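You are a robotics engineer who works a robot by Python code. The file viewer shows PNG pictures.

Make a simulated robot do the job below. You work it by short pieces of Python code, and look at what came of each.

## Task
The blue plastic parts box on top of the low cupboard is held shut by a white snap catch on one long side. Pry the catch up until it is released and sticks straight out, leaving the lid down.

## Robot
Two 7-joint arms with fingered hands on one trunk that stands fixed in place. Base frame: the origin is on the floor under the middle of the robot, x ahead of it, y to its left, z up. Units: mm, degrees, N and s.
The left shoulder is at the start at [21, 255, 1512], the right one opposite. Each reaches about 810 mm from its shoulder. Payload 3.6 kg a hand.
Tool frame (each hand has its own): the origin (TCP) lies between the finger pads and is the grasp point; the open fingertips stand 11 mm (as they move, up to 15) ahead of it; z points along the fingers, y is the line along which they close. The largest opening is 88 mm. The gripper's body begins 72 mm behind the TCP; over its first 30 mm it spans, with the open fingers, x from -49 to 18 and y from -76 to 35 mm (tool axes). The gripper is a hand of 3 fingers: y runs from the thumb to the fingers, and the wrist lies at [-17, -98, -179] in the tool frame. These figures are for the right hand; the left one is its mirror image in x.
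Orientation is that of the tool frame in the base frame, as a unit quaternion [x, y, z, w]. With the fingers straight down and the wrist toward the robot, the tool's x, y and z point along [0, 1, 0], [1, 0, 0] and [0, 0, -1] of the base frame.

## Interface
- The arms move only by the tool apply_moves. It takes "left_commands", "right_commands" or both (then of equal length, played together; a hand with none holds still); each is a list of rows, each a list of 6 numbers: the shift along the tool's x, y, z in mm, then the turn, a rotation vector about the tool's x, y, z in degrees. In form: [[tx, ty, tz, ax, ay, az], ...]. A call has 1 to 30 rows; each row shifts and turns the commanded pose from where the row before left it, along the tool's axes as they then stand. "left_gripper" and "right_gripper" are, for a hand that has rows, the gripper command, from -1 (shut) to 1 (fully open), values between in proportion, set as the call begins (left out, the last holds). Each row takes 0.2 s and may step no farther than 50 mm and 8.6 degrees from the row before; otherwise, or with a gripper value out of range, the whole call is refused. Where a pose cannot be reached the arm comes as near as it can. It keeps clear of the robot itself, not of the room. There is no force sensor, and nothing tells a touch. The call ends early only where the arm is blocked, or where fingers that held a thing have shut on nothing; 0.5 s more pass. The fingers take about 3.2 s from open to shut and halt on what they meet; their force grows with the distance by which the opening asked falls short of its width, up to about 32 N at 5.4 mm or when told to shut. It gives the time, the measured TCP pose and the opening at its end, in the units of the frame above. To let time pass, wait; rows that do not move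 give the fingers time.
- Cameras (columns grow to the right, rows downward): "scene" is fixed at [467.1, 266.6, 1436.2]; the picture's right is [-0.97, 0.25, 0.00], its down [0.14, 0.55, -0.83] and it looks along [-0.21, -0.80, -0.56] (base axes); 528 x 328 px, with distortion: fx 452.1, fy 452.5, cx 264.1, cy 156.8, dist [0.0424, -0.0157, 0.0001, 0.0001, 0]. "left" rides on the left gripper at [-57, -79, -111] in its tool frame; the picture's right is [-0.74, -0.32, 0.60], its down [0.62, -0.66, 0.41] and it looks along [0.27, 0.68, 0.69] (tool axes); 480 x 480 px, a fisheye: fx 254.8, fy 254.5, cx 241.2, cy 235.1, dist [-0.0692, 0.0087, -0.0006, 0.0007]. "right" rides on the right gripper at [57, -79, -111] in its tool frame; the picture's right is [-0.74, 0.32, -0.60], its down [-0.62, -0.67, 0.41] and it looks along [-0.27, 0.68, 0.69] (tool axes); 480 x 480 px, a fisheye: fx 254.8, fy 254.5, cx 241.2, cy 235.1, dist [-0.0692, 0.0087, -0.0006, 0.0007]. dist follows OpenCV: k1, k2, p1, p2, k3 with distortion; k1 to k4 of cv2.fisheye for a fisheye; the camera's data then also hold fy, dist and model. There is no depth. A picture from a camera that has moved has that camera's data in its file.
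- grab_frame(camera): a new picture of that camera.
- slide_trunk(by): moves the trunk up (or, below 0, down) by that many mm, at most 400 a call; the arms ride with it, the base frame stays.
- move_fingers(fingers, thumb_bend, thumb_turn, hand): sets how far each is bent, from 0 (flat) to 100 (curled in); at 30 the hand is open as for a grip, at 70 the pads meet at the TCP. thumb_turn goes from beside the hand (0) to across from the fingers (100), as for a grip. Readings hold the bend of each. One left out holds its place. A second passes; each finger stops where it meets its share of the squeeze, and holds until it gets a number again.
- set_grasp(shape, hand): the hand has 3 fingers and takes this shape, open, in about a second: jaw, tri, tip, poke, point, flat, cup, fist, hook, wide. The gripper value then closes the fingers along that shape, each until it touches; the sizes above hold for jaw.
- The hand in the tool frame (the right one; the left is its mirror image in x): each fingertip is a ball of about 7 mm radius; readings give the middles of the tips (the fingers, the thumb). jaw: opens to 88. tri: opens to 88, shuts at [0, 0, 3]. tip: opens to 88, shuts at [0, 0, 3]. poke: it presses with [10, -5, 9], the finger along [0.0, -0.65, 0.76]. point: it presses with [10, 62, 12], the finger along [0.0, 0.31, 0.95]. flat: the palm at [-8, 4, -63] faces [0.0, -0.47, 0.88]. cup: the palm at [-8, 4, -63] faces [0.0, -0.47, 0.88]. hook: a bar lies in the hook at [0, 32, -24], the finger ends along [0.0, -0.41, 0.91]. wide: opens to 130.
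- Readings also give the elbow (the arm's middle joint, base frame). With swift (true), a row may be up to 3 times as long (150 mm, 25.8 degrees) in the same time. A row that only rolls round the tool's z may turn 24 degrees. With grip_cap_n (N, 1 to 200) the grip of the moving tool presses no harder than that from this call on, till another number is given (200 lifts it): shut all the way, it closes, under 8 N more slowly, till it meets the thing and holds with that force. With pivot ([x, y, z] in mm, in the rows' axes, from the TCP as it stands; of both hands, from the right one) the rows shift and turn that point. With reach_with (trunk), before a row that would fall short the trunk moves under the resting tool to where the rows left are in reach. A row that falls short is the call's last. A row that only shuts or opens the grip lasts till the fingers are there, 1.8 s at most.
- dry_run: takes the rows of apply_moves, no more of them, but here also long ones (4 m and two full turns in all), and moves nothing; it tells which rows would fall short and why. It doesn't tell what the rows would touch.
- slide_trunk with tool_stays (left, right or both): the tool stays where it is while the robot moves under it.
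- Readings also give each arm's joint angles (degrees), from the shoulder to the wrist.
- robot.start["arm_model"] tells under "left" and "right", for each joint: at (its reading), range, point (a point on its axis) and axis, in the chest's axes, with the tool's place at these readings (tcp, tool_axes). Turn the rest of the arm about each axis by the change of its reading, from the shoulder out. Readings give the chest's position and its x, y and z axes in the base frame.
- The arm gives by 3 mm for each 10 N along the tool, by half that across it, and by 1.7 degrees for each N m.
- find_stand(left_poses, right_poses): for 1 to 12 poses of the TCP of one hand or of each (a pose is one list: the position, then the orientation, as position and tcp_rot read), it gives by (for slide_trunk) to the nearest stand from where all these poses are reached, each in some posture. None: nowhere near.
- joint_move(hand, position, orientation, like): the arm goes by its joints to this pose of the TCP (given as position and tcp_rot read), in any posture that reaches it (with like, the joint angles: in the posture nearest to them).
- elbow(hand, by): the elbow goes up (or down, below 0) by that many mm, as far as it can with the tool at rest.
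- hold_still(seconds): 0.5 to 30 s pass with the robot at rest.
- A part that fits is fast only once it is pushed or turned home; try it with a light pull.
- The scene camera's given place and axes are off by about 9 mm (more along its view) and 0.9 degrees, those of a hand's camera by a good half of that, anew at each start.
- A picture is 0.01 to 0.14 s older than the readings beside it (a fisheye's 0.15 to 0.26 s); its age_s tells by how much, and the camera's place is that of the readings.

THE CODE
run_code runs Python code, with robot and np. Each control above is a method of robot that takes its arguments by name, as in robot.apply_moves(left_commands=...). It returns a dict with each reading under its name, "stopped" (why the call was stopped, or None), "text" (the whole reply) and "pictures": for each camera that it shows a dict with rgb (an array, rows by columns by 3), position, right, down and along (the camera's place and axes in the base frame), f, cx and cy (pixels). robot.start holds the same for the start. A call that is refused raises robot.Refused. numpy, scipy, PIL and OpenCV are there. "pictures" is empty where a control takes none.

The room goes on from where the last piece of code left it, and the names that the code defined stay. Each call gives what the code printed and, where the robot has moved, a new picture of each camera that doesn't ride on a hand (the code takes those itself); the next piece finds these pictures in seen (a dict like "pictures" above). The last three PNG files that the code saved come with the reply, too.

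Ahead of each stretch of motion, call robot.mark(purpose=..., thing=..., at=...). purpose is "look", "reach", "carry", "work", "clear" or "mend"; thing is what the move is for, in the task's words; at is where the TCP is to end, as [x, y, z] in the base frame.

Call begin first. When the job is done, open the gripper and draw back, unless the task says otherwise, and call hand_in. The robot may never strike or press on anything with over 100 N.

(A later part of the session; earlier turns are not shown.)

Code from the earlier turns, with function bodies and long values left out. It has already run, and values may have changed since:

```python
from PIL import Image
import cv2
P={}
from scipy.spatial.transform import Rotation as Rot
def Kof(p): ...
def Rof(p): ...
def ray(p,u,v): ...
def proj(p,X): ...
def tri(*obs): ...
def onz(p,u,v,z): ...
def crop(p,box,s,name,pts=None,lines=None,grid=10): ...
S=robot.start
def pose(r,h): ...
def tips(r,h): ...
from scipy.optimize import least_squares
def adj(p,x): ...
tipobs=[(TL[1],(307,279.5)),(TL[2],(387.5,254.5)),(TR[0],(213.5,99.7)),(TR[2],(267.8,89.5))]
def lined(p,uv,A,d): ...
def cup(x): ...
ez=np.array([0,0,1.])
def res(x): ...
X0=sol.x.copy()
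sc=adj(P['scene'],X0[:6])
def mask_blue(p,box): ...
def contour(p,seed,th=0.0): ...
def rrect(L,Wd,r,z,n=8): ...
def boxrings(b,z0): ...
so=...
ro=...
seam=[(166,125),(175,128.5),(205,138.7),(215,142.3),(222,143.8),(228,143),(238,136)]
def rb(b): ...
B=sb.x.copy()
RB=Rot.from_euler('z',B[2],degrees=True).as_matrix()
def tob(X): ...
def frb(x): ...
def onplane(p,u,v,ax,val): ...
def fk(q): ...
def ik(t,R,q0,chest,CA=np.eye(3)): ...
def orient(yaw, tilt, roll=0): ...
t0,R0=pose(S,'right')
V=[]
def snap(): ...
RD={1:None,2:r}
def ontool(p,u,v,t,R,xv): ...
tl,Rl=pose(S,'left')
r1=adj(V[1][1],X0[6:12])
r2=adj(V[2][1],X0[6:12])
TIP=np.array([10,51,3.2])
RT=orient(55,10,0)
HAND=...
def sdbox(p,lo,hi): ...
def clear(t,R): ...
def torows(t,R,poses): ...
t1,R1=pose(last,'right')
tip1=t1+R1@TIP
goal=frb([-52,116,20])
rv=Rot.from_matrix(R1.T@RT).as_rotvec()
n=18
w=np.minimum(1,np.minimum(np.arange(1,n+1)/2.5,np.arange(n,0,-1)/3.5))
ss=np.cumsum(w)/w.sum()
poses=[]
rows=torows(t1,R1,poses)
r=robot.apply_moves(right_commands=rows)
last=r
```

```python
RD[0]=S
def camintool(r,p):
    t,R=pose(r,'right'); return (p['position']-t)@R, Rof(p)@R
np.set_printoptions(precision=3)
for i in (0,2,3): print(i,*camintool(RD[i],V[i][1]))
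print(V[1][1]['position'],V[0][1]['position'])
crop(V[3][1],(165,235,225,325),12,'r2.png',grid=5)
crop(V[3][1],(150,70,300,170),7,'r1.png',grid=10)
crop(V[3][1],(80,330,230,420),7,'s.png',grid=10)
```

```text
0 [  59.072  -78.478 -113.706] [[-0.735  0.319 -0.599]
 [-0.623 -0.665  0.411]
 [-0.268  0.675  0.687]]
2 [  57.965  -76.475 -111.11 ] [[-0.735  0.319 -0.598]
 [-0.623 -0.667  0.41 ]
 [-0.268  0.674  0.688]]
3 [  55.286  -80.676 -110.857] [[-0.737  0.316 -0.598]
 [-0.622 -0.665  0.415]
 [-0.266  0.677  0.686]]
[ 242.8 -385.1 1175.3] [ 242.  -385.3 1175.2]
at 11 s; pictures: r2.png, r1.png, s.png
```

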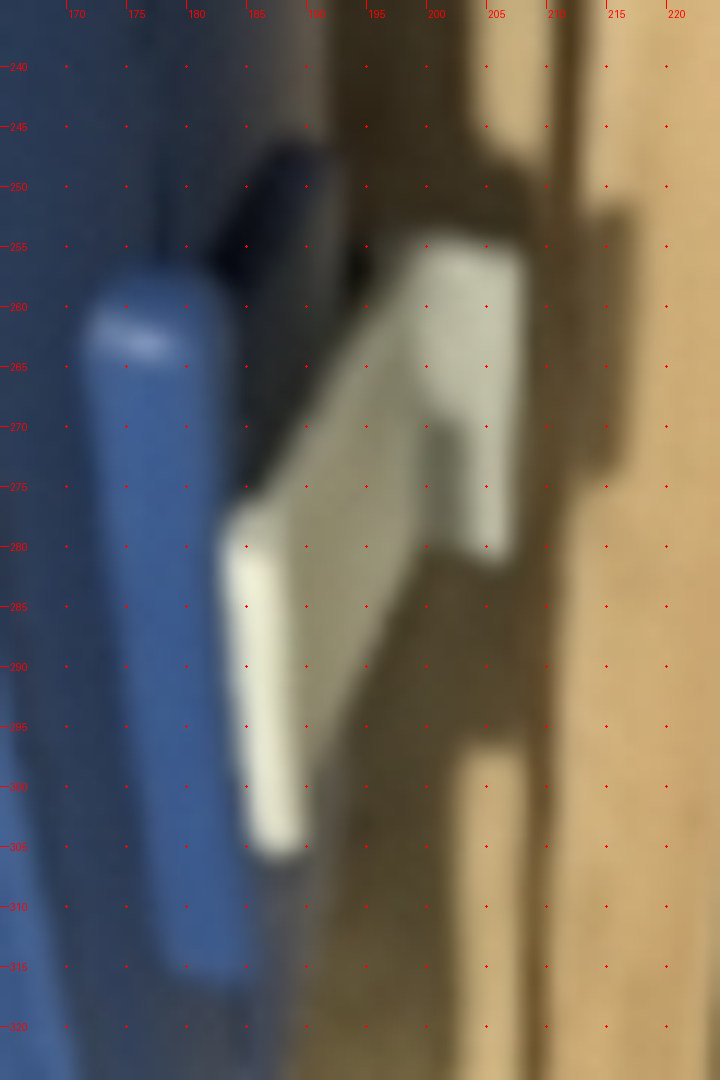

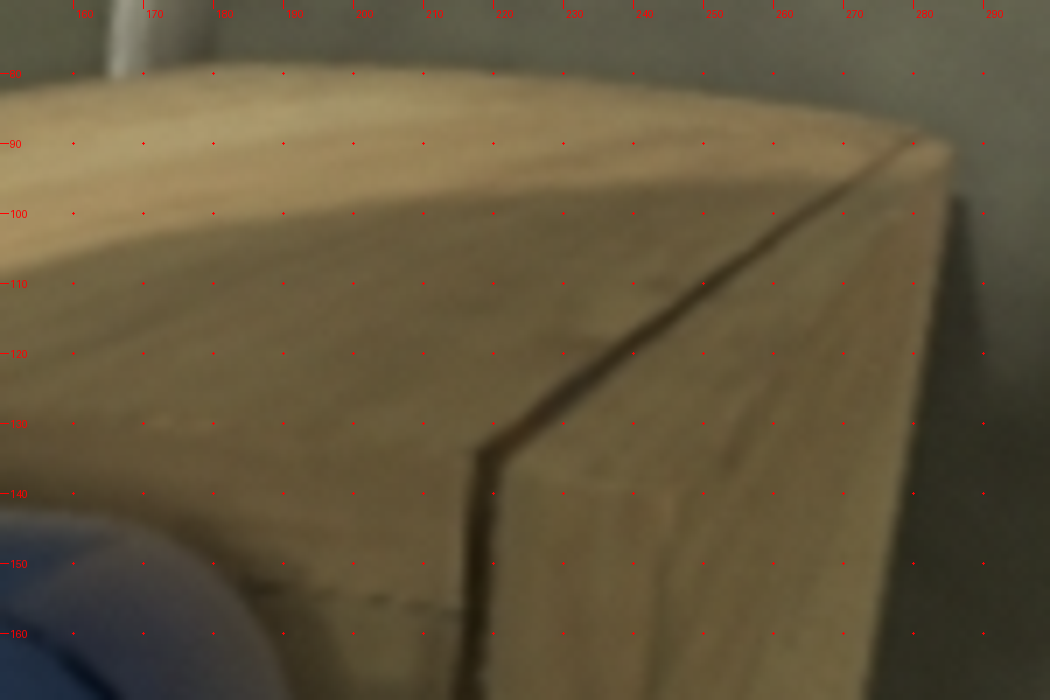

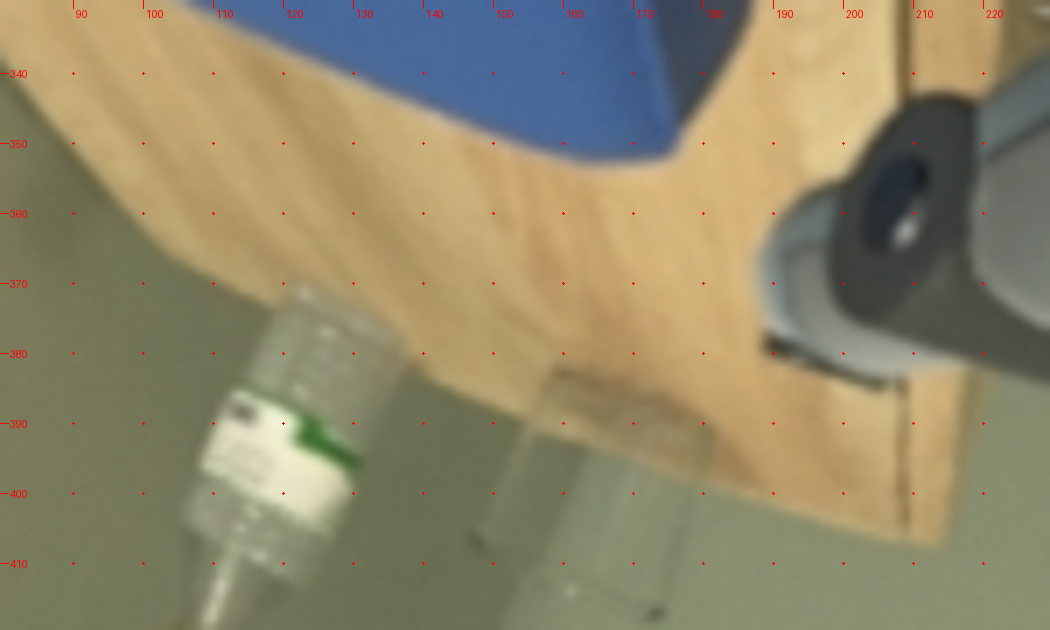

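```python
CAMT=np.array([57.,-79,-111]); CAMR=Rot.from_matrix(np.mean([camintool(RD[i],V[i][1])[1] for i in (0,2,3)],0)).as_matrix()
def nomcam(i):
    t,R=pose(RD[i],'right'); q=dict(V[i][1]); q['position']=t+R@CAMT; return q
RD[1]=dict(right_position=[320.7,-444.0,1061.7],right_tcp_rot=S['right_tcp_rot'])
toolcam=dict(V[0][1]); toolcam['position']=CAMT; toolcam['right'],toolcam['down'],toolcam['along']=CAMR
PT={'s':dict(corner=(225.2,164.7),back=(300.7,97.7),far=(12,86.5),farback=(109,46.3),door=(220.5,169.7),backbot=(290.7,274),ln=(192.3,146.6),lf=(182.6,143.3),tn=(193.4,134.5),tf=(182.7,131.5)),
 1:dict(corner=(211.5,367),door=(208,357.5),bot=(124,358.5),backbot=(152.5,431),ln=(259.5,348.8),lf=(270.3,343.3),tn=(271.5,351),tf=(283.7,344.7)),
 2:dict(corner=(328.3,361.5),door=(322.3,346),bot=(137.5,360),backbot=(171.5,447)),
 3:dict(corner=(219,134),door=(246,139.5),far=(209,406.5),farback=(103,365),bot=(280,88.7),ln=(207.8,256.5),lf=(206.7,281.5),tn=(185.5,278.5),tf=(187.7,305.7))}
LN={'s':[('corner','z',(233.3,327)),('back','z',(295.8,179)),('corner','x',(104,121.3)),('corner','x',(150,136.9))],
 1:[('corner','y',(220,387)),('corner','y',(259,478)),('back','x',(389.5,377)),('back','x',(308,478)),('corner','z',(187,366.5)),('back','z',(218,478)),('corner','x',(300,328.3))],
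 2:[('corner','y',(354.5,468)),('corner','y',(340,400)),('corner','x',(360,333)),('corner','z',(290,365.7)),('door','x',(354,321))],
 3:[('corner','x',(217.5,160)),('corner','x',(211.3,240)),('corner','x',(209.3,300)),('corner','x',(208.5,340)),('corner','z',(250,111.3)),('door','x',(236.5,205)),('door','x',(222,335))]}
def model(x):
    C,ex,ey,W,D=cup(x[12:18]); zb=x[18]; m={}
    m['corner']=C; m['back']=C-ey*D; m['far']=C+ex*W; m['farback']=C+ex*W-ey*D; m['bot']=np.r_[C[:2],zb]; m['backbot']=np.r_[m['back'][:2],zb]
    m['door']=C+ey*x[19]+ex*x[20]+ez*x[21]
    u,w,lv,lz,tv,tz,a=x[22:29]; bx=ex+ey*np.radians(a)
    for k,(v,z) in dict(l=(lv,lz),t=(tv,tz)).items():
        m[k+'n']=C+ex*u+ey*v+ez*z-bx*w/2; m[k+'f']=m[k+'n']+bx*w
    return m,dict(x=ex,y=ey,z=ez)
def cams(x,mode):
    c={'s':adj(P['scene'],x[:6])}
    for j,i in enumerate([k for k in PT if k!='s']):
        q=adj(V[i][1] if mode==0 else nomcam(i),x[6:12]); q['position']=q['position']+x[29+3*j:32+3*j]; c[i]=q
    return c
def res2(x,mode,sv=.7):
    m,ax=model(x); c=cams(x,mode)
    e=list(x[:3]/np.array([6,6,9]))+list(x[3:6]/.7)+list(x[6:9]/3.5)+list(x[9:12]/.4)+list(x[29:]/sv)+[x[20]/1.5,x[21]/1.5,x[28]/2]
    for X,uv in tipobs+[(tips(RD[2],'right')[0],(238.7,196.3))]: e+=list((proj(c['s'],X)[0]-uv)/1.8)
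    tc=adj(toolcam,x[6:12])
    for X,uv in [((10,51.3,3),(249.3,228.3)),((-10,51.3,3),(269.5,245)),((0,-52,.5),(203,369.5))]: e+=list((proj(tc,X)[0]-uv)/2.5)
    for i in PT:
        for k,uv in PT[i].items(): e+=list((proj(c[i],m[k])[0]-uv)/(1.5 if 'bot' in k or k=='farback' else .6))
        for k,a,uv in LN[i]: e.append(lined(c[i],uv,m[k],ax[a])/.6)
    return np.array(e)
np.set_printoptions(precision=2)
def BA(mode):
    x=np.r_[X0[:12],X0[18:25],19,0,0,110,32,4,21,-3,52,0,np.zeros(3*(len(PT)-1))]
    s=least_squares(res2,x,args=(mode,)); sd=np.sqrt(np.diag(np.linalg.inv(s.jac.T@s.jac)))
    print('mode',mode,'cost',s.cost,'\n',s.x,'\n',sd)
    m,_=model(s.x)
    for k in ('corner','door','ln','lf','tn','tf'): print('  ',k,tob(m[k]))
    i=max(k for k in PT if k!='s'); c=cams(s.x,mode)[i]; tc=adj(toolcam,s.x[6:12])
    print('  index by camera',tob(c['position']+Rof(c).T@Rof(tc)@(TIP-tc['position'])),'by reading',tob(pose(RD[i],'right')[0]+pose(RD[i],'right')[1]@TIP), proj(tc,TIP))
    return s.x
XA=BA(0); XB=BA(1)
```

```text
mode 0 cost 27.27676920687952 
 [   4.22    5.84  -16.17    0.82   -0.22    0.25    2.47   -4.87   -2.73   -0.02   -0.14   -0.22  335.45 -586.06  799.73  -45.06  795.96  402.03
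    3.73   18.64    0.78   -2.1   108.39   32.29    3.76   23.89   -3.91   53.81    0.17   -0.46    0.06   -0.27    0.23   -0.15    0.48   -0.01
    0.09   -0.27] 
 [2.17 2.56 3.75 0.15 0.14 0.14 0.68 0.86 1.86 0.11 0.11 0.17 1.14 1.52 1.89 0.16 4.41 2.4  8.55 0.4  0.62 0.88 1.57 0.7  0.67 1.72 0.71 1.56 0.77
 0.58 0.61 0.66 0.59 0.65 0.63 0.65 0.66 0.65]
   corner [-110.71   86.04    1.15]
   door [-109.79  104.67   -0.95]
   ln [-18.44  89.04  25.04]
   lf [13.85 88.89 25.04]
   tn [-18.5   81.37  54.96]
   tf [13.79 81.22 54.96]
  index by camera [-52.55 117.56  22.95] by reading [-53.48 116.35  21.81] [[247.66 227.65]]
mode 1 cost 26.577559236528764 
 [   4.56    6.4   -13.03    0.82   -0.25    0.26    1.9    -4.76   -1.68    0.01   -0.13   -0.18  333.86 -587.16  798.18  -45.03  794.37  401.02
    3.99   18.6     0.78   -2.12  108.4    32.26    3.69   23.47   -3.97   53.35    0.17   -0.66    0.11   -0.21    0.54    0.04    0.4     0.02
   -0.17   -0.17] 
 [2.16 2.54 3.74 0.15 0.14 0.14 0.68 0.85 1.85 0.11 0.11 0.17 1.14 1.51 1.88 0.16 4.39 2.39 8.53 0.4  0.62 0.88 1.56 0.7  0.67 1.71 0.71 1.55 0.77
 0.58 0.61 0.66 0.58 0.65 0.63 0.65 0.66 0.65]
   corner [-111.06   84.14   -0.41]
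   door [-110.14  102.74   -2.53]
   ln [-18.76  87.11  23.06]
   lf [13.5  86.97 23.06]
   tn [-18.82  79.46  52.94]
   tf [13.45 79.32 52.94]
  index by camera [-53.67 116.23  21.42] by reading [-53.48 116.35  21.81] [[248.55 227.32]]
at 11 s; pictures: none, as the robot has not moved
```

```python
c=cams(XB,1); m,_=model(XB); zt=m['corner'][2]
o3=[(191.7,185),(191.7,215),(191.5,235),(189,163),(180,150),(165,143.3),(150,142),(100,141.5),(85,142),(60,149),(33,169),(29.5,182),(45,230),(70,290),(87,316),(120,336),(150,349),(165,353),(176,352),(185,337),(188.5,326)]
o2=[(344.3,378),(347.5,365),(346,392),(356,436),(360,440.7),(387,445.7),(404,442.5)]
o1=ro+[(310,337.3),(300,338.5),(250,363),(232,372)]
s2=[(375.8,362),(375.2,375),(378,395),(386,444)]
s3=[(168,171),(174,183),(176.3,200),(177.7,250)]
def rb(b):
    rings=boxrings(b,zt); A=np.vstack(rings); e=[]
    dens=lambda q:np.vstack([np.linspace(a,b_,12) for a,b_ in zip(q[:-1],q[1:])])
    for p,obs in ((c['s'],so),(c[1],o1),(c[2],o2),(c[3],o3)):
        d=A.mean(0)-p['position']; d/=np.linalg.norm(d); a=np.cross(d,ez); a/=np.linalg.norm(a); M=np.array([a,np.cross(d,a),d])
        pr=lambda D:(lambda q:(q[:,:2]/q[:,2:]*p['f']).astype(np.float32))(np.atleast_2d(D)@M.T)
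        h=cv2.convexHull(pr(A-p['position']))
        e+=[cv2.pointPolygonTest(h,tuple(map(float,pr(ray(p,*uv)[1])[0])),True) for uv in obs]
    for p,obs in ((c['s'],seam),(c[2],s2),(c[3],s3)):
        h=proj(p,dens(rings[1])).astype(np.float32); e+=[cv2.pointPolygonTest(h,uv,True) for uv in obs]
    return np.array(e)
sb=least_squares(lambda d:rb(B+d-100),np.zeros(10)+100,diff_step=1e-3); B2=B+sb.x-100; print(B2,sb.cost,tob([B2[0],B2[1],zt]))
print('base front',onplane(c[3],191.5,235,2,0),onplane(c[3],188.5,326,2,0))
print('keeper',[onplane(c[3],192.5,248,1,v) for v in (74,76,78)])
print('ledge',onplane(c[3],183,262,2,52),onplane(c[3],171.5,263,2,53),onplane(c[3],185.5,316,2,52))
print('heel',onplane(c[3],197,255,0,-18.8),onplane(c[3],200,254,0,-18.8),onplane(c[3],207,254.7,0,-18.8))
dens=lambda q:np.vstack([np.linspace(a,b_,12) for a,b_ in zip(q[:-1],q[1:])])
crop(c[3],(10,120,290,370),4,'r1.png',lines=[dens(q) for q in boxrings(B2,zt)],grid=0)
g=dict(c[3]); g['rgb']=(255*(g['rgb']/255.)**.5).astype(np.uint8); crop(g,(170,235,220,290),18,'r2.png',grid=5)
```

```text
[ 354.95 -721.94  -44.87  212.53  137.82   69.08   45.31   25.09    8.37    3.93] 27.58785954603779 [-1.38  3.02 -0.41]
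base front [-16.84  64.41   0.  ] [146.43  53.19   0.  ]
keeper [array([-22.98,  74.  ,  22.73]), array([-27.81,  76.  ,  27.84]), array([-32.64,  78.  ,  32.95])]
ledge [-35.51  77.99  52.  ] [-32.53  69.29  53.  ] [34.19 75.48 52.  ]
heel [-18.8   78.7   25.13] [-18.8   80.62  23.19] [-18.8   86.28  22.09]
at 11 s; pictures: r1.png, r2.png
```

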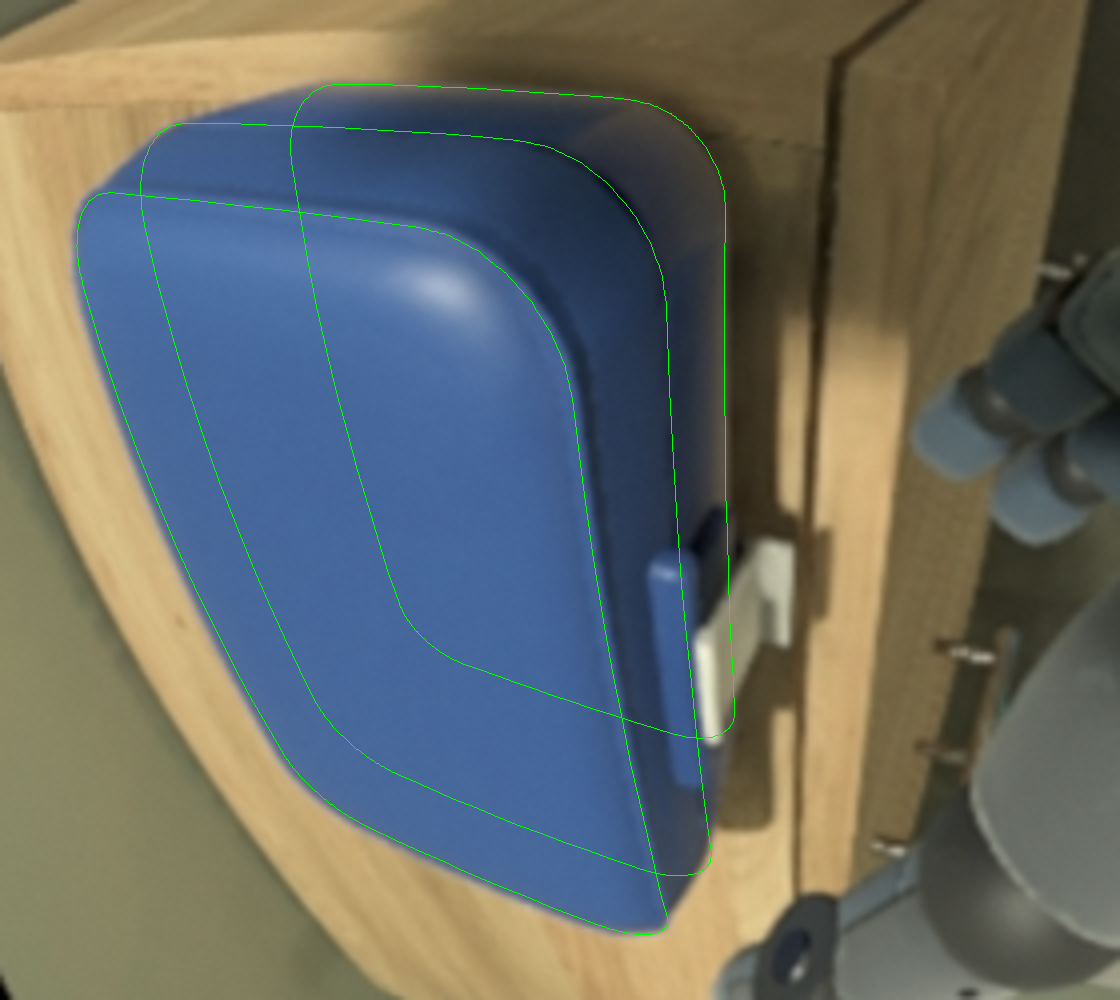

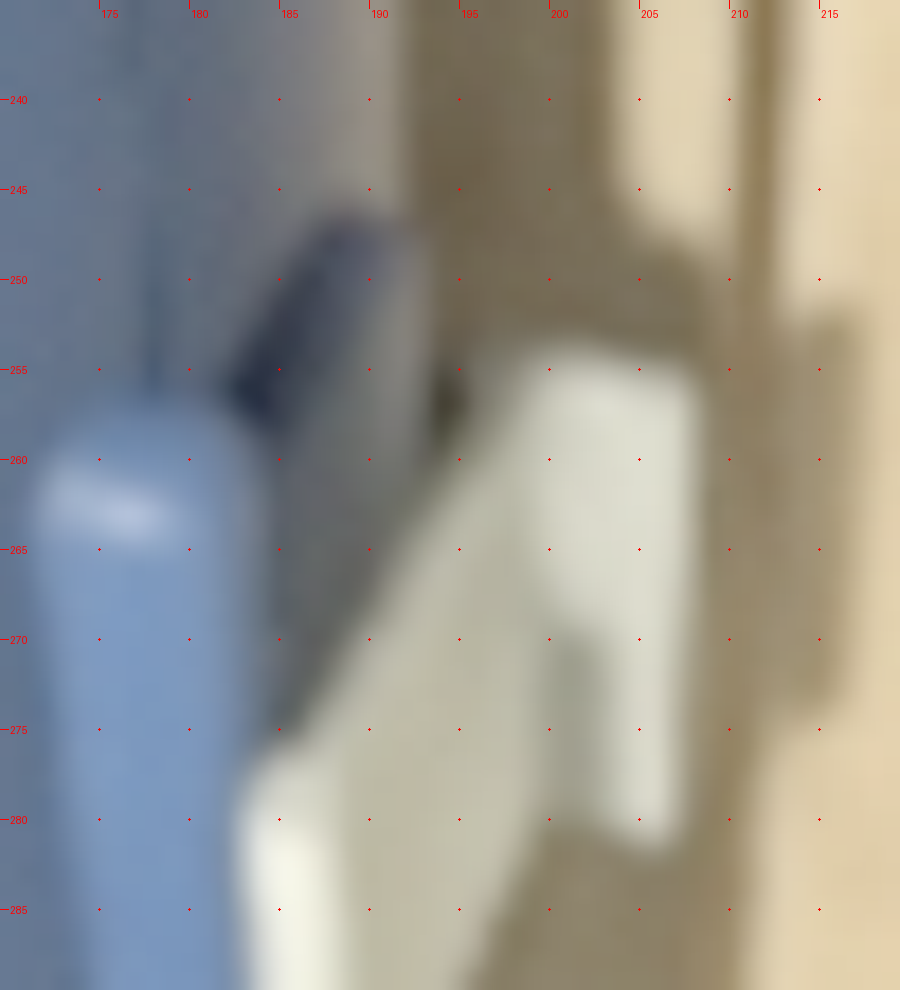

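```python
TIP=np.array([10,51.5,3.1])
def go(path,purpose=None):
    # path: list of (index tip in the box frame, R)
    global last
    t,R=pose(last,'right'); poses=[(frb(p)-Q@TIP,Q) for p,Q in path]
    if purpose: robot.mark(purpose=purpose,thing='white snap catch',at=poses[-1][0].round(1).tolist())
    r=robot.apply_moves(right_commands=torows(t,R,poses)); last=r
    snap(); RD[len(V)-1]=r
    t,R=pose(r,'right')
    print('view',len(V)-1,'stopped',r['stopped'],'tip',tob(t+R@TIP),'tips',r['right_fingertips'],r['right_bend'],'rot err',np.degrees(Rot.from_matrix(poses[-1][1].T@R).as_rotvec()))
    return r
def seg(p1,R1,n):
    t,R=pose(last,'right'); p0=tob(t+R@TIP); rv=Rot.from_matrix(R.T@R1).as_rotvec()
    ss=(1-np.cos(np.pi*np.arange(1,n+1)/n))/4+np.arange(1,n+1)/n/2
    return [(p0+(np.array(p1)-p0)*s,R@Rot.from_rotvec(rv*s).as_matrix()) for s in ss]
RT=orient(55,8,0)
go(seg([-27,94,11.5],RT,4),'reach')
def show(i,box=(185,190,295,300),s=9,name='r2.png',gam=.8):
    q=adj(nomcam(i),XB[6:12]); q['rgb']=(255*(q['rgb']/255.)**gam).astype(np.uint8); t,R=pose(RD[i],'right')
    crop(q,box,s,name,pts=np.array([m[k] for k in ('ln','lf','tn','tf','corner','door')]+[t+R@TIP]),grid=5 if s>6 else 0)
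show(4); show(4,(0,0,480,480),2,'r1.png',1); show(4,(215,75,305,135),9,'s.png')
```

```text
view 4 stopped None tip [-26.14  95.19  10.92] tips [[10.1, 51.8, 3.0], [-9.8, 51.8, 3.5], [0.7, -52.4, 0.6]] [30.0, 37.0, 98.0] rot err [-0.55  0.21  0.06]
at 13 s; pictures: scene, r2.png, r1.png, s.png
```

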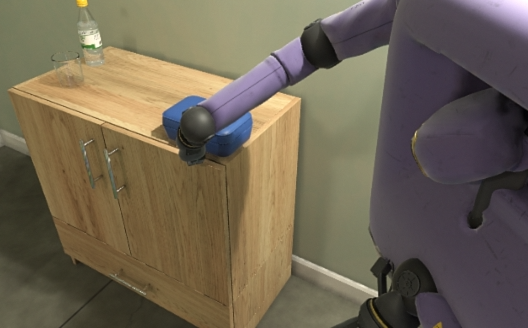

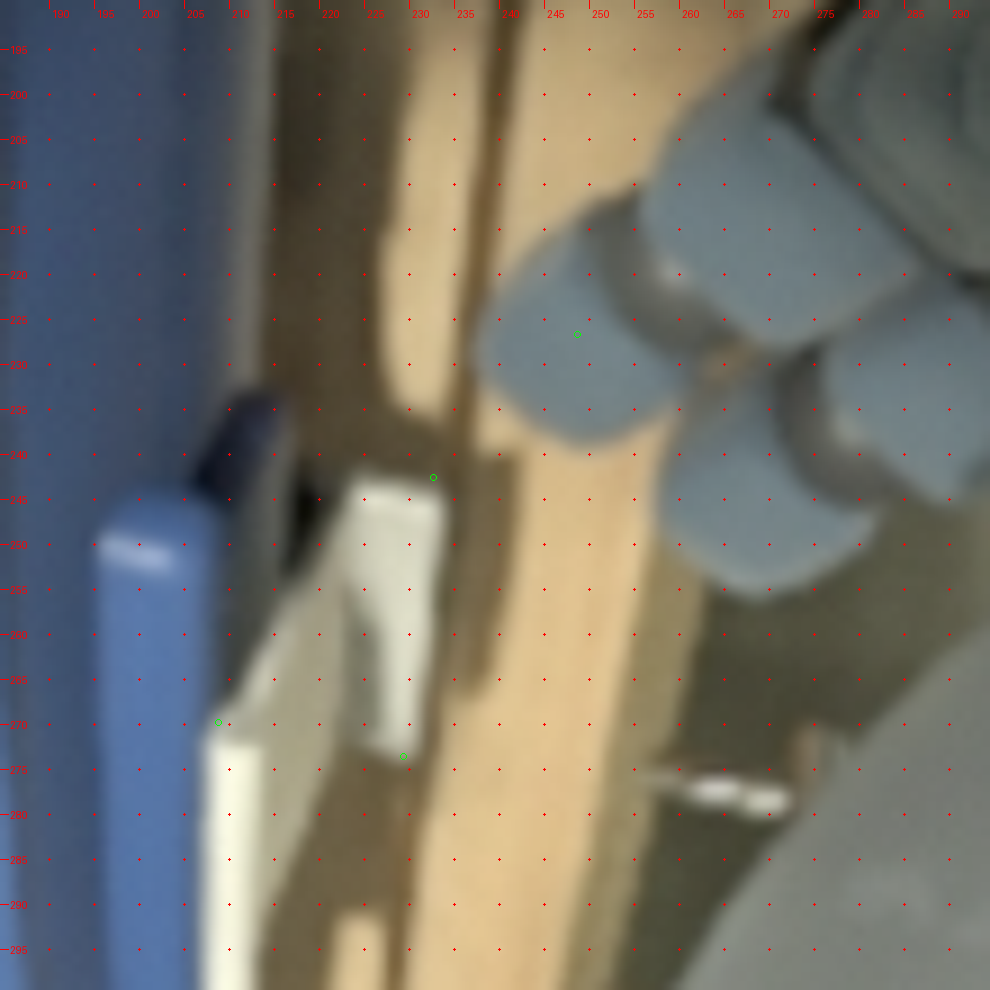

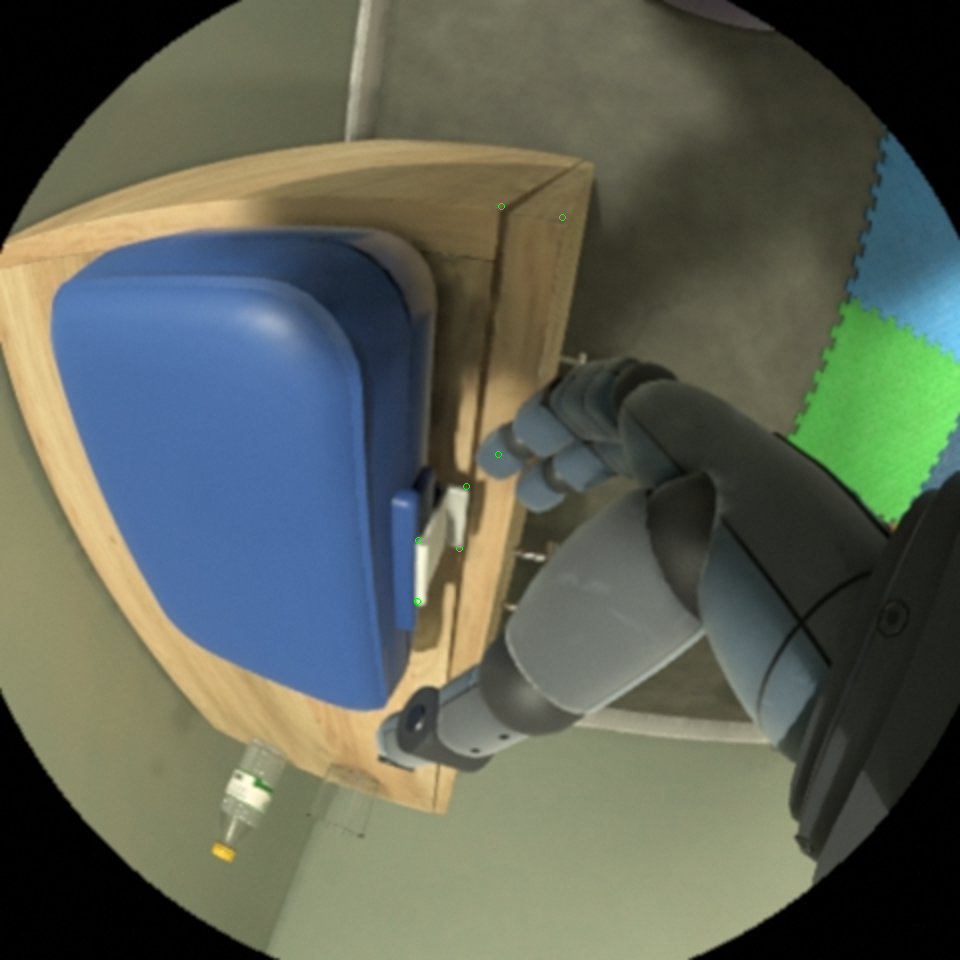

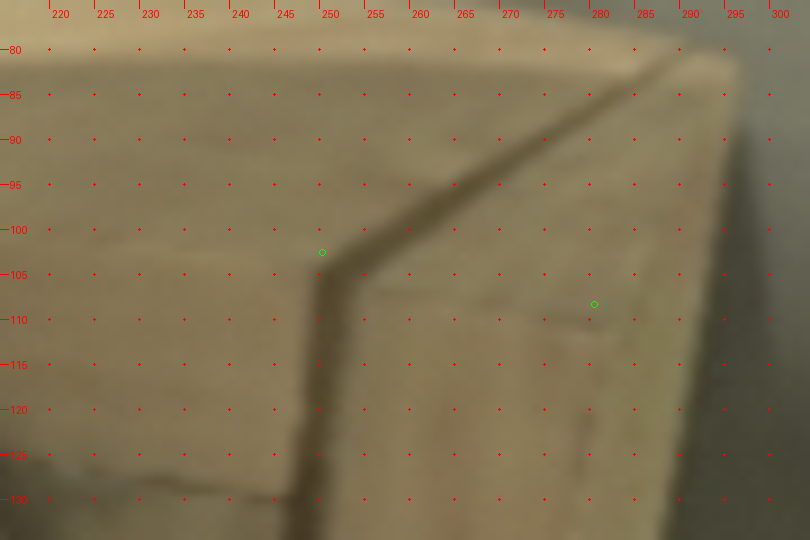

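```python
PT[4]=dict(corner=(251.7,104.7),door=(282,111),bot=(290.5,79.5),ln=(233.4,245.3),lf=(230.3,273.8),tn=(210.2,271.8),tf=(209.8,301.8),far=(217.3,405))
LN[4]=[('corner','x',(248.7,130)),('corner','x',(240,195)),('corner','x',(228.7,295)),('corner','z',(275,89.5)),('door','x',(247.5,298))]
XA=BA(0); XB=BA(1); m,_=model(XB)
```

```text
mode 0 cost 35.52820922556196 
 [   3.5     5.7   -15.78    0.83   -0.29    0.23    2.53   -5.08   -2.74    0.06   -0.13   -0.33  334.68 -585.43  799.87  -45.09  794.18  401.88
    3.27   18.76    0.88   -1.91  109.08   31.89    3.31   23.14   -4.28   53.23    0.24   -0.44    0.05   -0.26    0.22   -0.13    0.44   -0.72
    0.44   -0.45    0.7    -0.35    0.23] 
 [2.14 2.54 3.7  0.15 0.13 0.14 0.63 0.76 1.84 0.09 0.1  0.15 1.1  1.37 1.75 0.14 4.25 2.3  8.3  0.3  0.45 0.81 1.38 0.54 0.46 1.49 0.5  1.32 0.56
 0.57 0.61 0.66 0.58 0.64 0.62 0.49 0.52 0.55 0.5  0.53 0.54]
   corner [-111.69   85.95    1.29]
   door [-110.66  104.7    -0.63]
   ln [-18.53  88.43  24.42]
   lf [13.36 88.31 24.42]
   tn [-18.59  80.85  54.52]
   tf [13.3  80.72 54.52]
  index by camera [-27.4   95.31  12.58] by reading [-26.14  95.19  10.92] [[247.92 227.05]]
mode 1 cost 35.10156735701949 
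 [   4.09    6.07  -13.7     0.84   -0.27    0.28    1.72   -5.44   -2.04    0.06   -0.14   -0.22  333.94 -587.09  797.84  -44.99  793.63  402.1
    1.58   18.77    0.93   -2.01  109.01   31.85    3.37   23.18   -4.17   53.27    0.24   -0.46   -0.02   -0.12    0.55    0.16    0.24    0.68
   -0.18   -0.09   -0.93    0.03   -0.01] 
 [2.13 2.53 3.7  0.15 0.13 0.14 0.63 0.76 1.84 0.09 0.1  0.15 1.1  1.37 1.75 0.14 4.24 2.3  8.28 0.31 0.45 0.81 1.38 0.54 0.46 1.49 0.5  1.32 0.56
 0.57 0.6  0.66 0.58 0.64 0.62 0.49 0.52 0.55 0.5  0.53 0.54]
   corner [-111.06   84.24   -0.74]
   door [-110.01  103.01   -2.75]
   ln [-17.95  86.95  22.44]
   lf [13.9  86.88 22.44]
   tn [-18.    79.4   52.53]
   tf [13.85 79.34 52.53]
  index by camera [-26.76  94.69  10.93] by reading [-26.14  95.19  10.92] [[249.04 227.55]]
at 13 s; pictures: none, as the robot has not moved
```

```python
go([([-22.5,92.3,10],RT),([-16,87.3,9.4],RT),([-10,82.8,9.2],RT),([-7,80.5,9.2],RT)],'reach')
show(5,(200,180,310,290)); show(5,(0,0,480,480),2,'r1.png',1)
```

```text
view 5 stopped None tip [-7.22 79.35 10.23] tips [[10.1, 51.8, 3.0], [-9.8, 51.8, 3.5], [0.7, -52.4, 0.6]] [30.0, 37.0, 98.0] rot err [ 0.44 -0.44  0.09]
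at 15 s; pictures: scene, r2.png, r1.png
```

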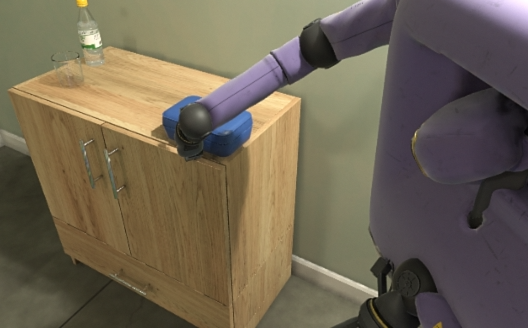

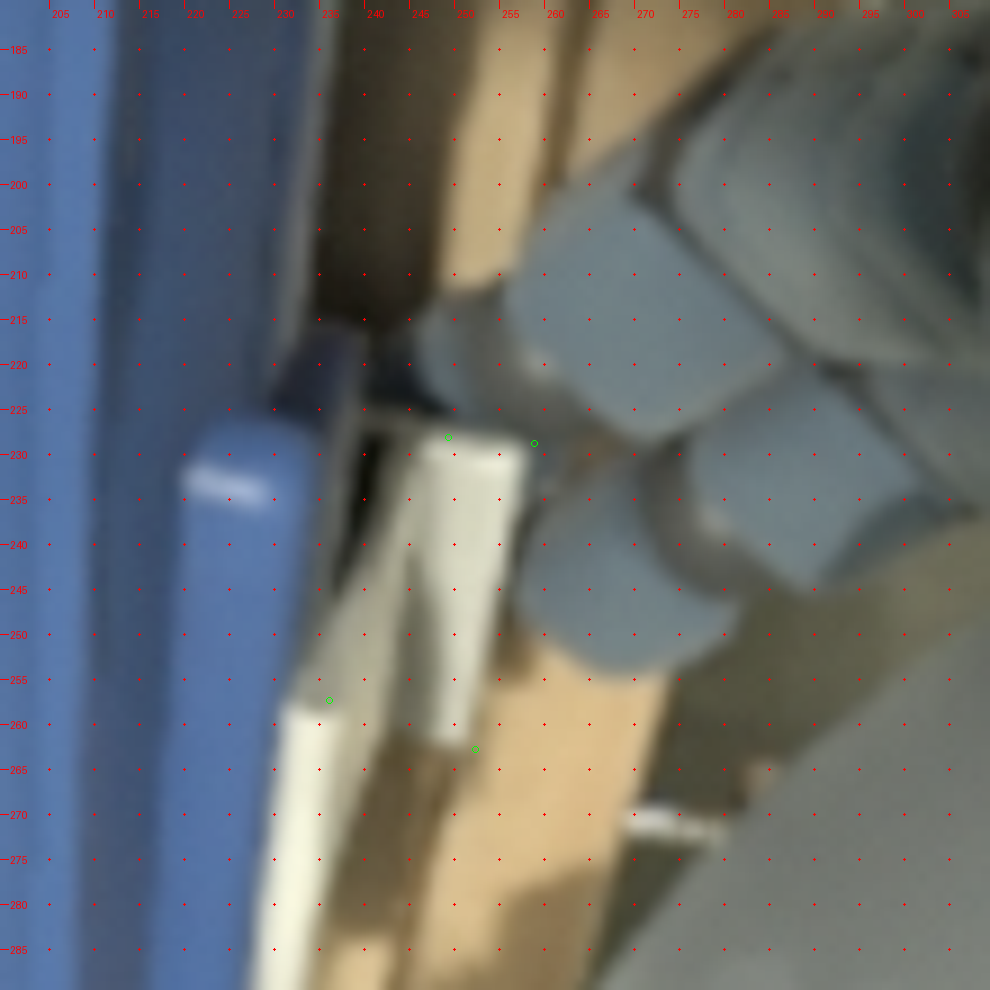

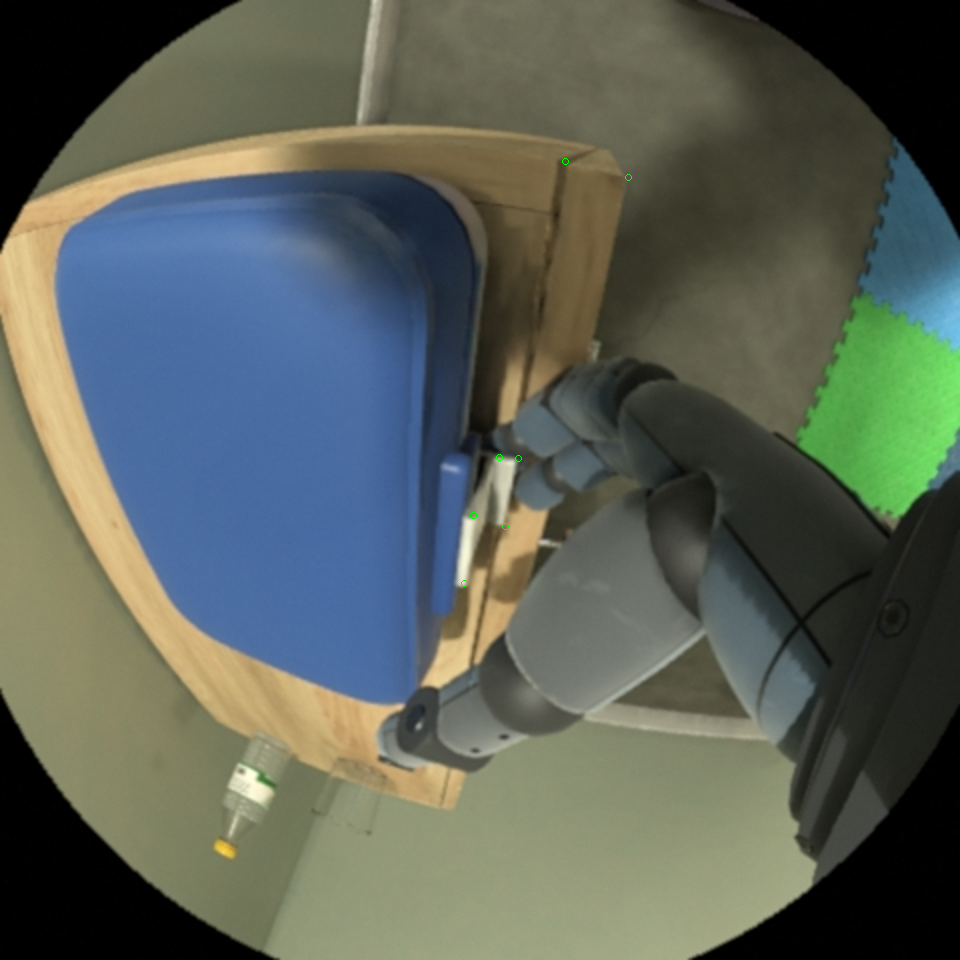

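```python
cmd=pose(last,'right'); RT=cmd[1]
def go(path,purpose=None,**kw):
    global last,cmd
    poses=[(frb(p)-Q@TIP,Q) for p,Q in path]
    if purpose: robot.mark(purpose=purpose,thing='white snap catch',at=poses[-1][0].round(1).tolist())
    r=robot.apply_moves(right_commands=torows(*cmd,poses),**kw); last=r; cmd=poses[-1]
    snap(); RD[len(V)-1]=r
    t,R=pose(r,'right')
    print('view',len(V)-1,'stopped',r['stopped'],'tip',tob(t+R@TIP),'tips',r['right_fingertips'],r['right_bend'],'rot err',np.degrees(Rot.from_matrix(poses[-1][1].T@R).as_rotvec()))
    return r
go([([-7,v,z],RT) for v,z in [(78,10.8),(78,13),(79,15),(81.5,15.8),(84.5,16.2),(87.5,16.6),(90,17)]],'work')
show(6,(200,180,310,290)); show(6,(0,0,480,480),2,'r1.png',1)
def scenecmp(i,j=5):
    a=np.hstack([V[k][2]['rgb'][85:175,150:265] for k in (j,i)]); Image.fromarray(a).resize((230*6,90*6),Image.BICUBIC).save('s.png')
scenecmp(6)
```

```text
view 6 stopped None tip [-7.8  88.23 16.05] tips [[10.1, 51.8, 3.0], [-9.8, 51.8, 3.5], [0.7, -52.4, 0.6]] [30.0, 37.0, 98.0] rot err [-0.01  0.25 -0.06]
at 18 s; pictures: scene, r2.png, r1.png, s.png
```

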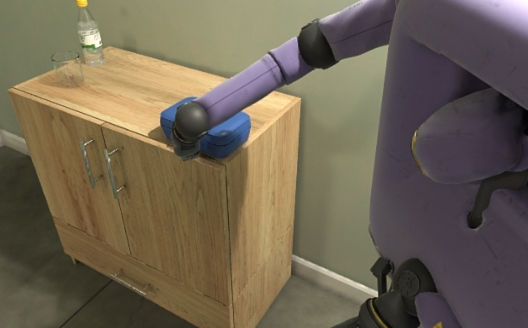

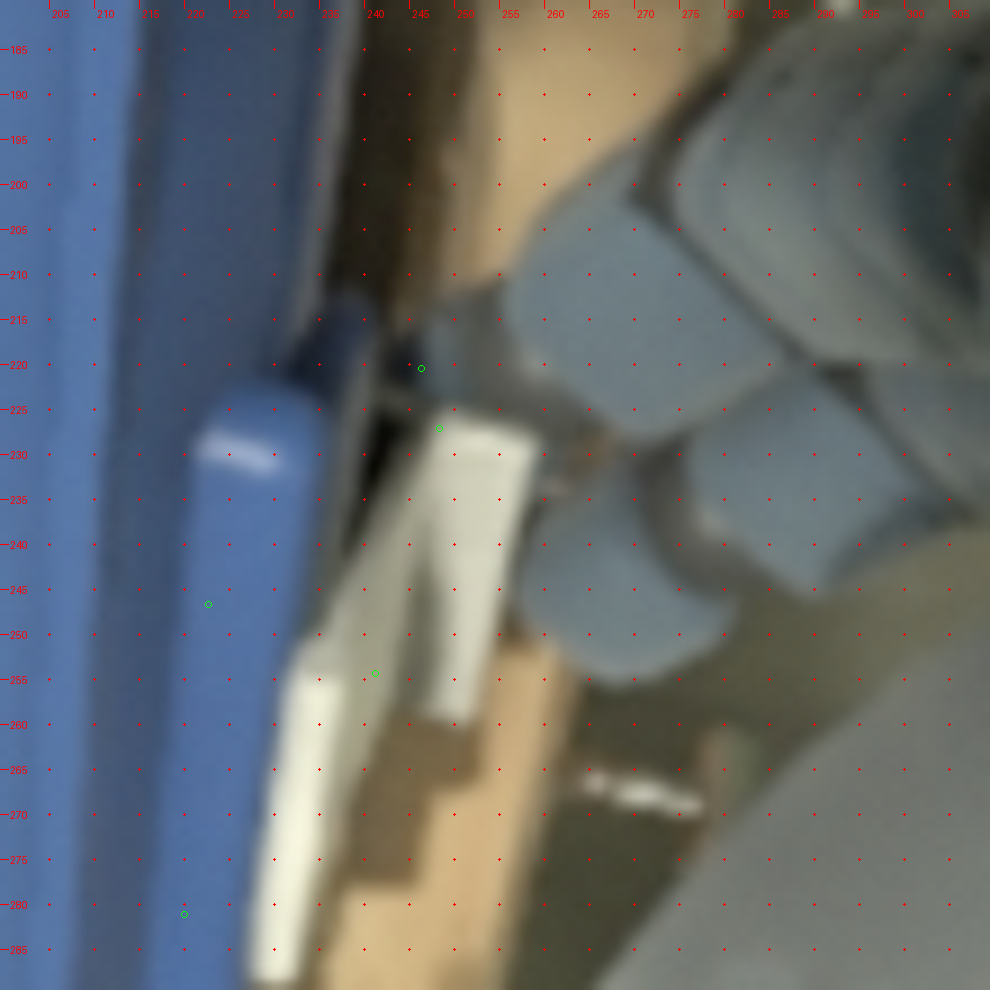

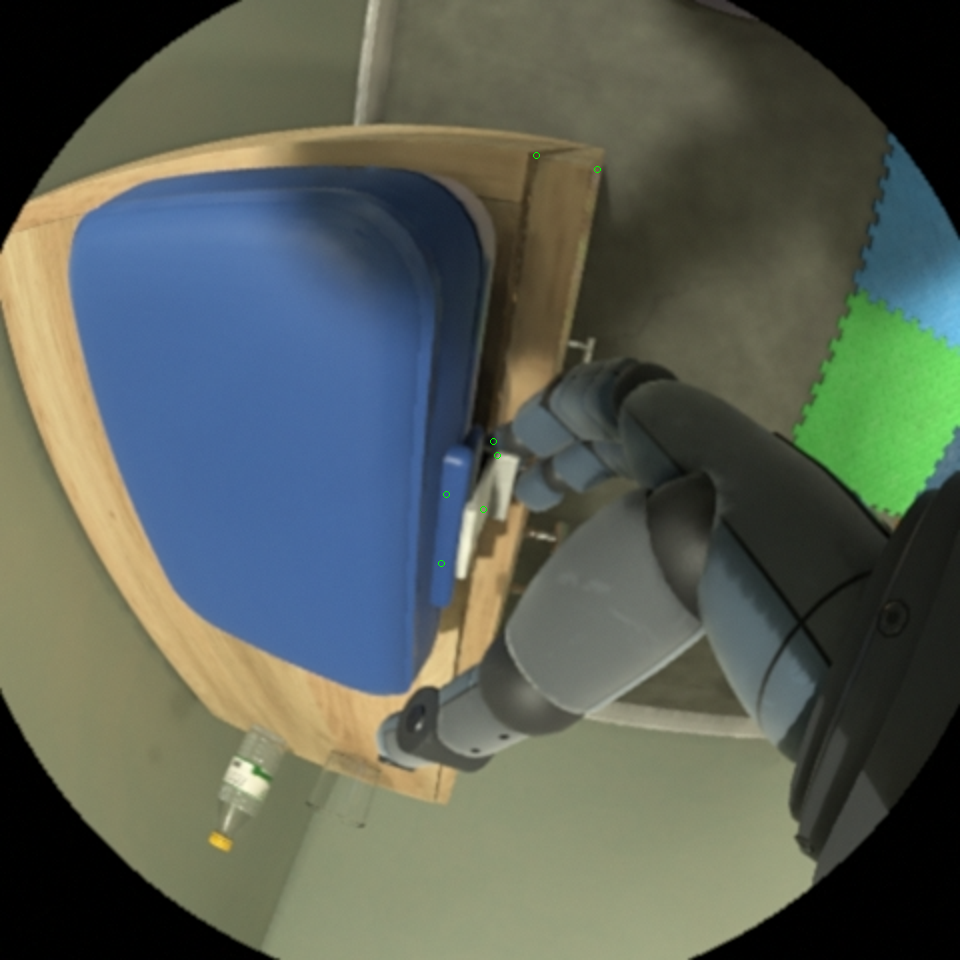

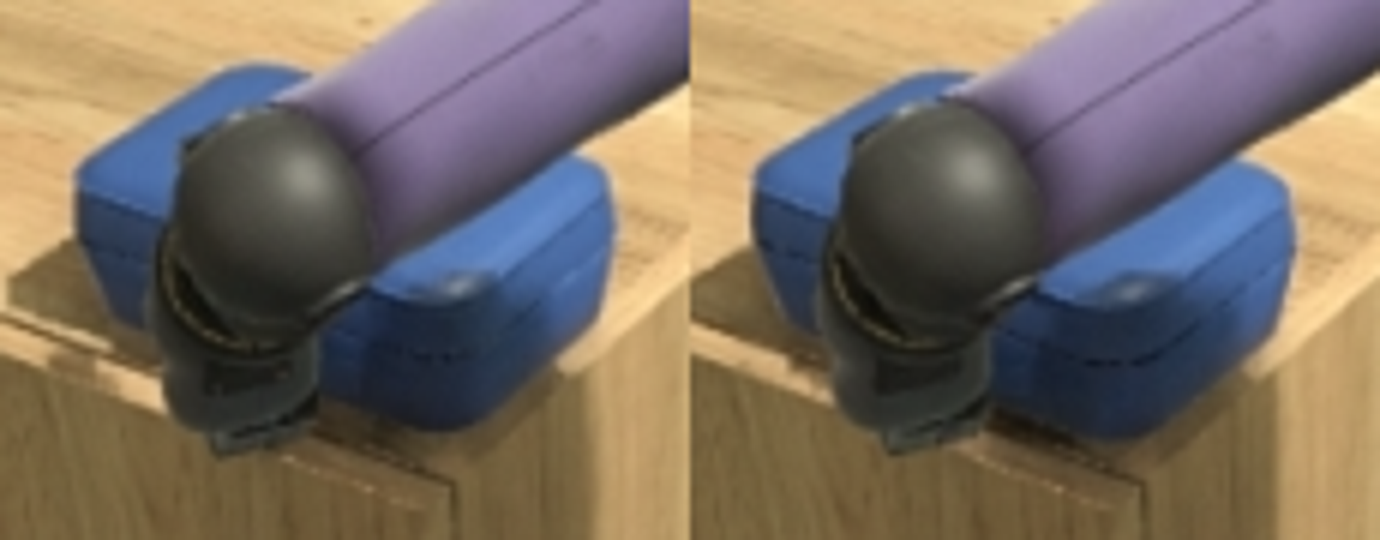

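```python
def hc(i): return adj(nomcam(i),XB[6:12])
def hcA(i): return adj(V[i][1],XA[6:12])
for i,o in {4:PT[4],5:dict(ln=(257.7,230.3),lf=(251,261.7),tn=(234,258.7),tf=(230.5,291)),6:dict(ln=(259.3,229.5),lf=(252,259.5),tn=(234.5,255.5),tf=(230,288))}.items():
    print(i,[onplane(hc(i),*o[k],0,u) for k,u in (('ln',-18),('lf',13.9),('tn',-18),('tf',13.9))])
    print(' A',[onplane(hcA(i),*o[k],0,u) for k,u in (('ln',-18.5),('lf',13.4),('tn',-18.5),('tf',13.4))])
    q=hcA(i); tc=adj(toolcam,XA[6:12]); print(' tipA',tob(q['position']+Rof(q).T@Rof(tc)@(TIP-tc['position'])))
# thumb joints in the tool frame
cs=cams(XB,1); t2,R2=pose(RD[2],'right')
for nm,a,b in [('base',(341,273),(256,158.5)),('mcp',(243,269),(255,178.5)),('tip',(246,231),(237.5,189))]:
    X,e=tri((cs[2],*a),(cs['s'],*b)); print(nm,(X-t2)@R2,e)
print(tob(tips(last,'right')), RB.T@pose(last,'right')[1])
```

```text
4 [array([-18.  ,  87.8 ,  24.08]), array([13.9 , 87.36, 22.21]), array([-18.  ,  80.19,  52.98]), array([13.9 , 80.25, 53.31])]
 A [array([-18.5 ,  88.08,  24.07]), array([13.4 , 87.66, 22.61]), array([-18.5 ,  80.32,  53.38]), array([13.4 , 80.42, 54.07])]
 tipA [-28.14  95.07  12.35]
5 [array([-18.  ,  86.49,  24.26]), array([13.9 , 85.75, 21.65]), array([-18.  ,  78.52,  53.94]), array([13.9 , 78.48, 52.39])]
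 A [array([-18.5 ,  89.09,  26.2 ]), array([13.4 , 88.3 , 23.54]), array([-18.5 ,  81.1 ,  55.79]), array([13.4 , 81.  , 54.22])]
 tipA [-7.59 80.73 11.19]
6 [array([-18.  ,  96.98,  28.91]), array([13.9 , 95.71, 25.11]), array([-18.  ,  87.79,  57.24]), array([13.9 , 87.22, 56.01])]
 A [array([-18.5 ,  99.42,  33.56]), array([13.4 , 98.08, 29.18]), array([-18.5 ,  90.39,  61.27]), array([13.4 , 89.69, 59.55])]
 tipA [-5.75 90.1  17.44]
base [  9.64 -25.32 -81.42] [1.9, 1.9]
mcp [ 25.12 -19.29 -45.57] [0.5, 0.5]
tip [ 23.05  17.41 -25.2 ] [0.5, 0.5]
[[ -7.97  88.23  15.76]
 [  3.79 104.28  15.71]
 [  6.66  89.39 119.38]] [[-0.57 -0.11  0.81]
 [-0.82  0.08 -0.57]
 [-0.   -0.99 -0.13]]
at 18 s; pictures: none, as the robot has not moved
```

```python
go([([-7,90,15.5],RT),([-7,90,14],RT)],'mend',grip_cap_n=20)
def fing(**kw):
    global last
    r=robot.move_fingers(hand='right',**kw); last=r; snap(); RD[len(V)-1]=r
    print('view',len(V)-1,r['stopped'],r['right_fingertips'],r['right_bend'],'\n',tob(tips(r,'right'))); return r
r=fing(thumb_bend=50,thumb_turn=35)
i=len(V)-1; show(i,(200,180,310,290)); show(i,(0,0,480,480),2,'r1.png',1); scenecmp(i)
```

```text
view 7 stopped None tip [-8.43 88.87 12.85] tips [[10.6, 52.3, 4.6], [-10.1, 51.5, 3.9], [0.7, -52.4, 0.6]] [30.0, 37.0, 98.0] rot err [-0.01  0.25 -0.06]
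view 8 None [[9.4, 50.8, 3.1], [-9.9, 51.0, 3.0], [26.2, -32.4, 0.3]] [30.0, 51.0, 82.0] 
 [[ -7.87  89.13  13.63]
 [  2.98 105.09  13.49]
 [-10.79  70.49  96.43]]
at 21 s; pictures: scene, r2.png, r1.png, s.png
```

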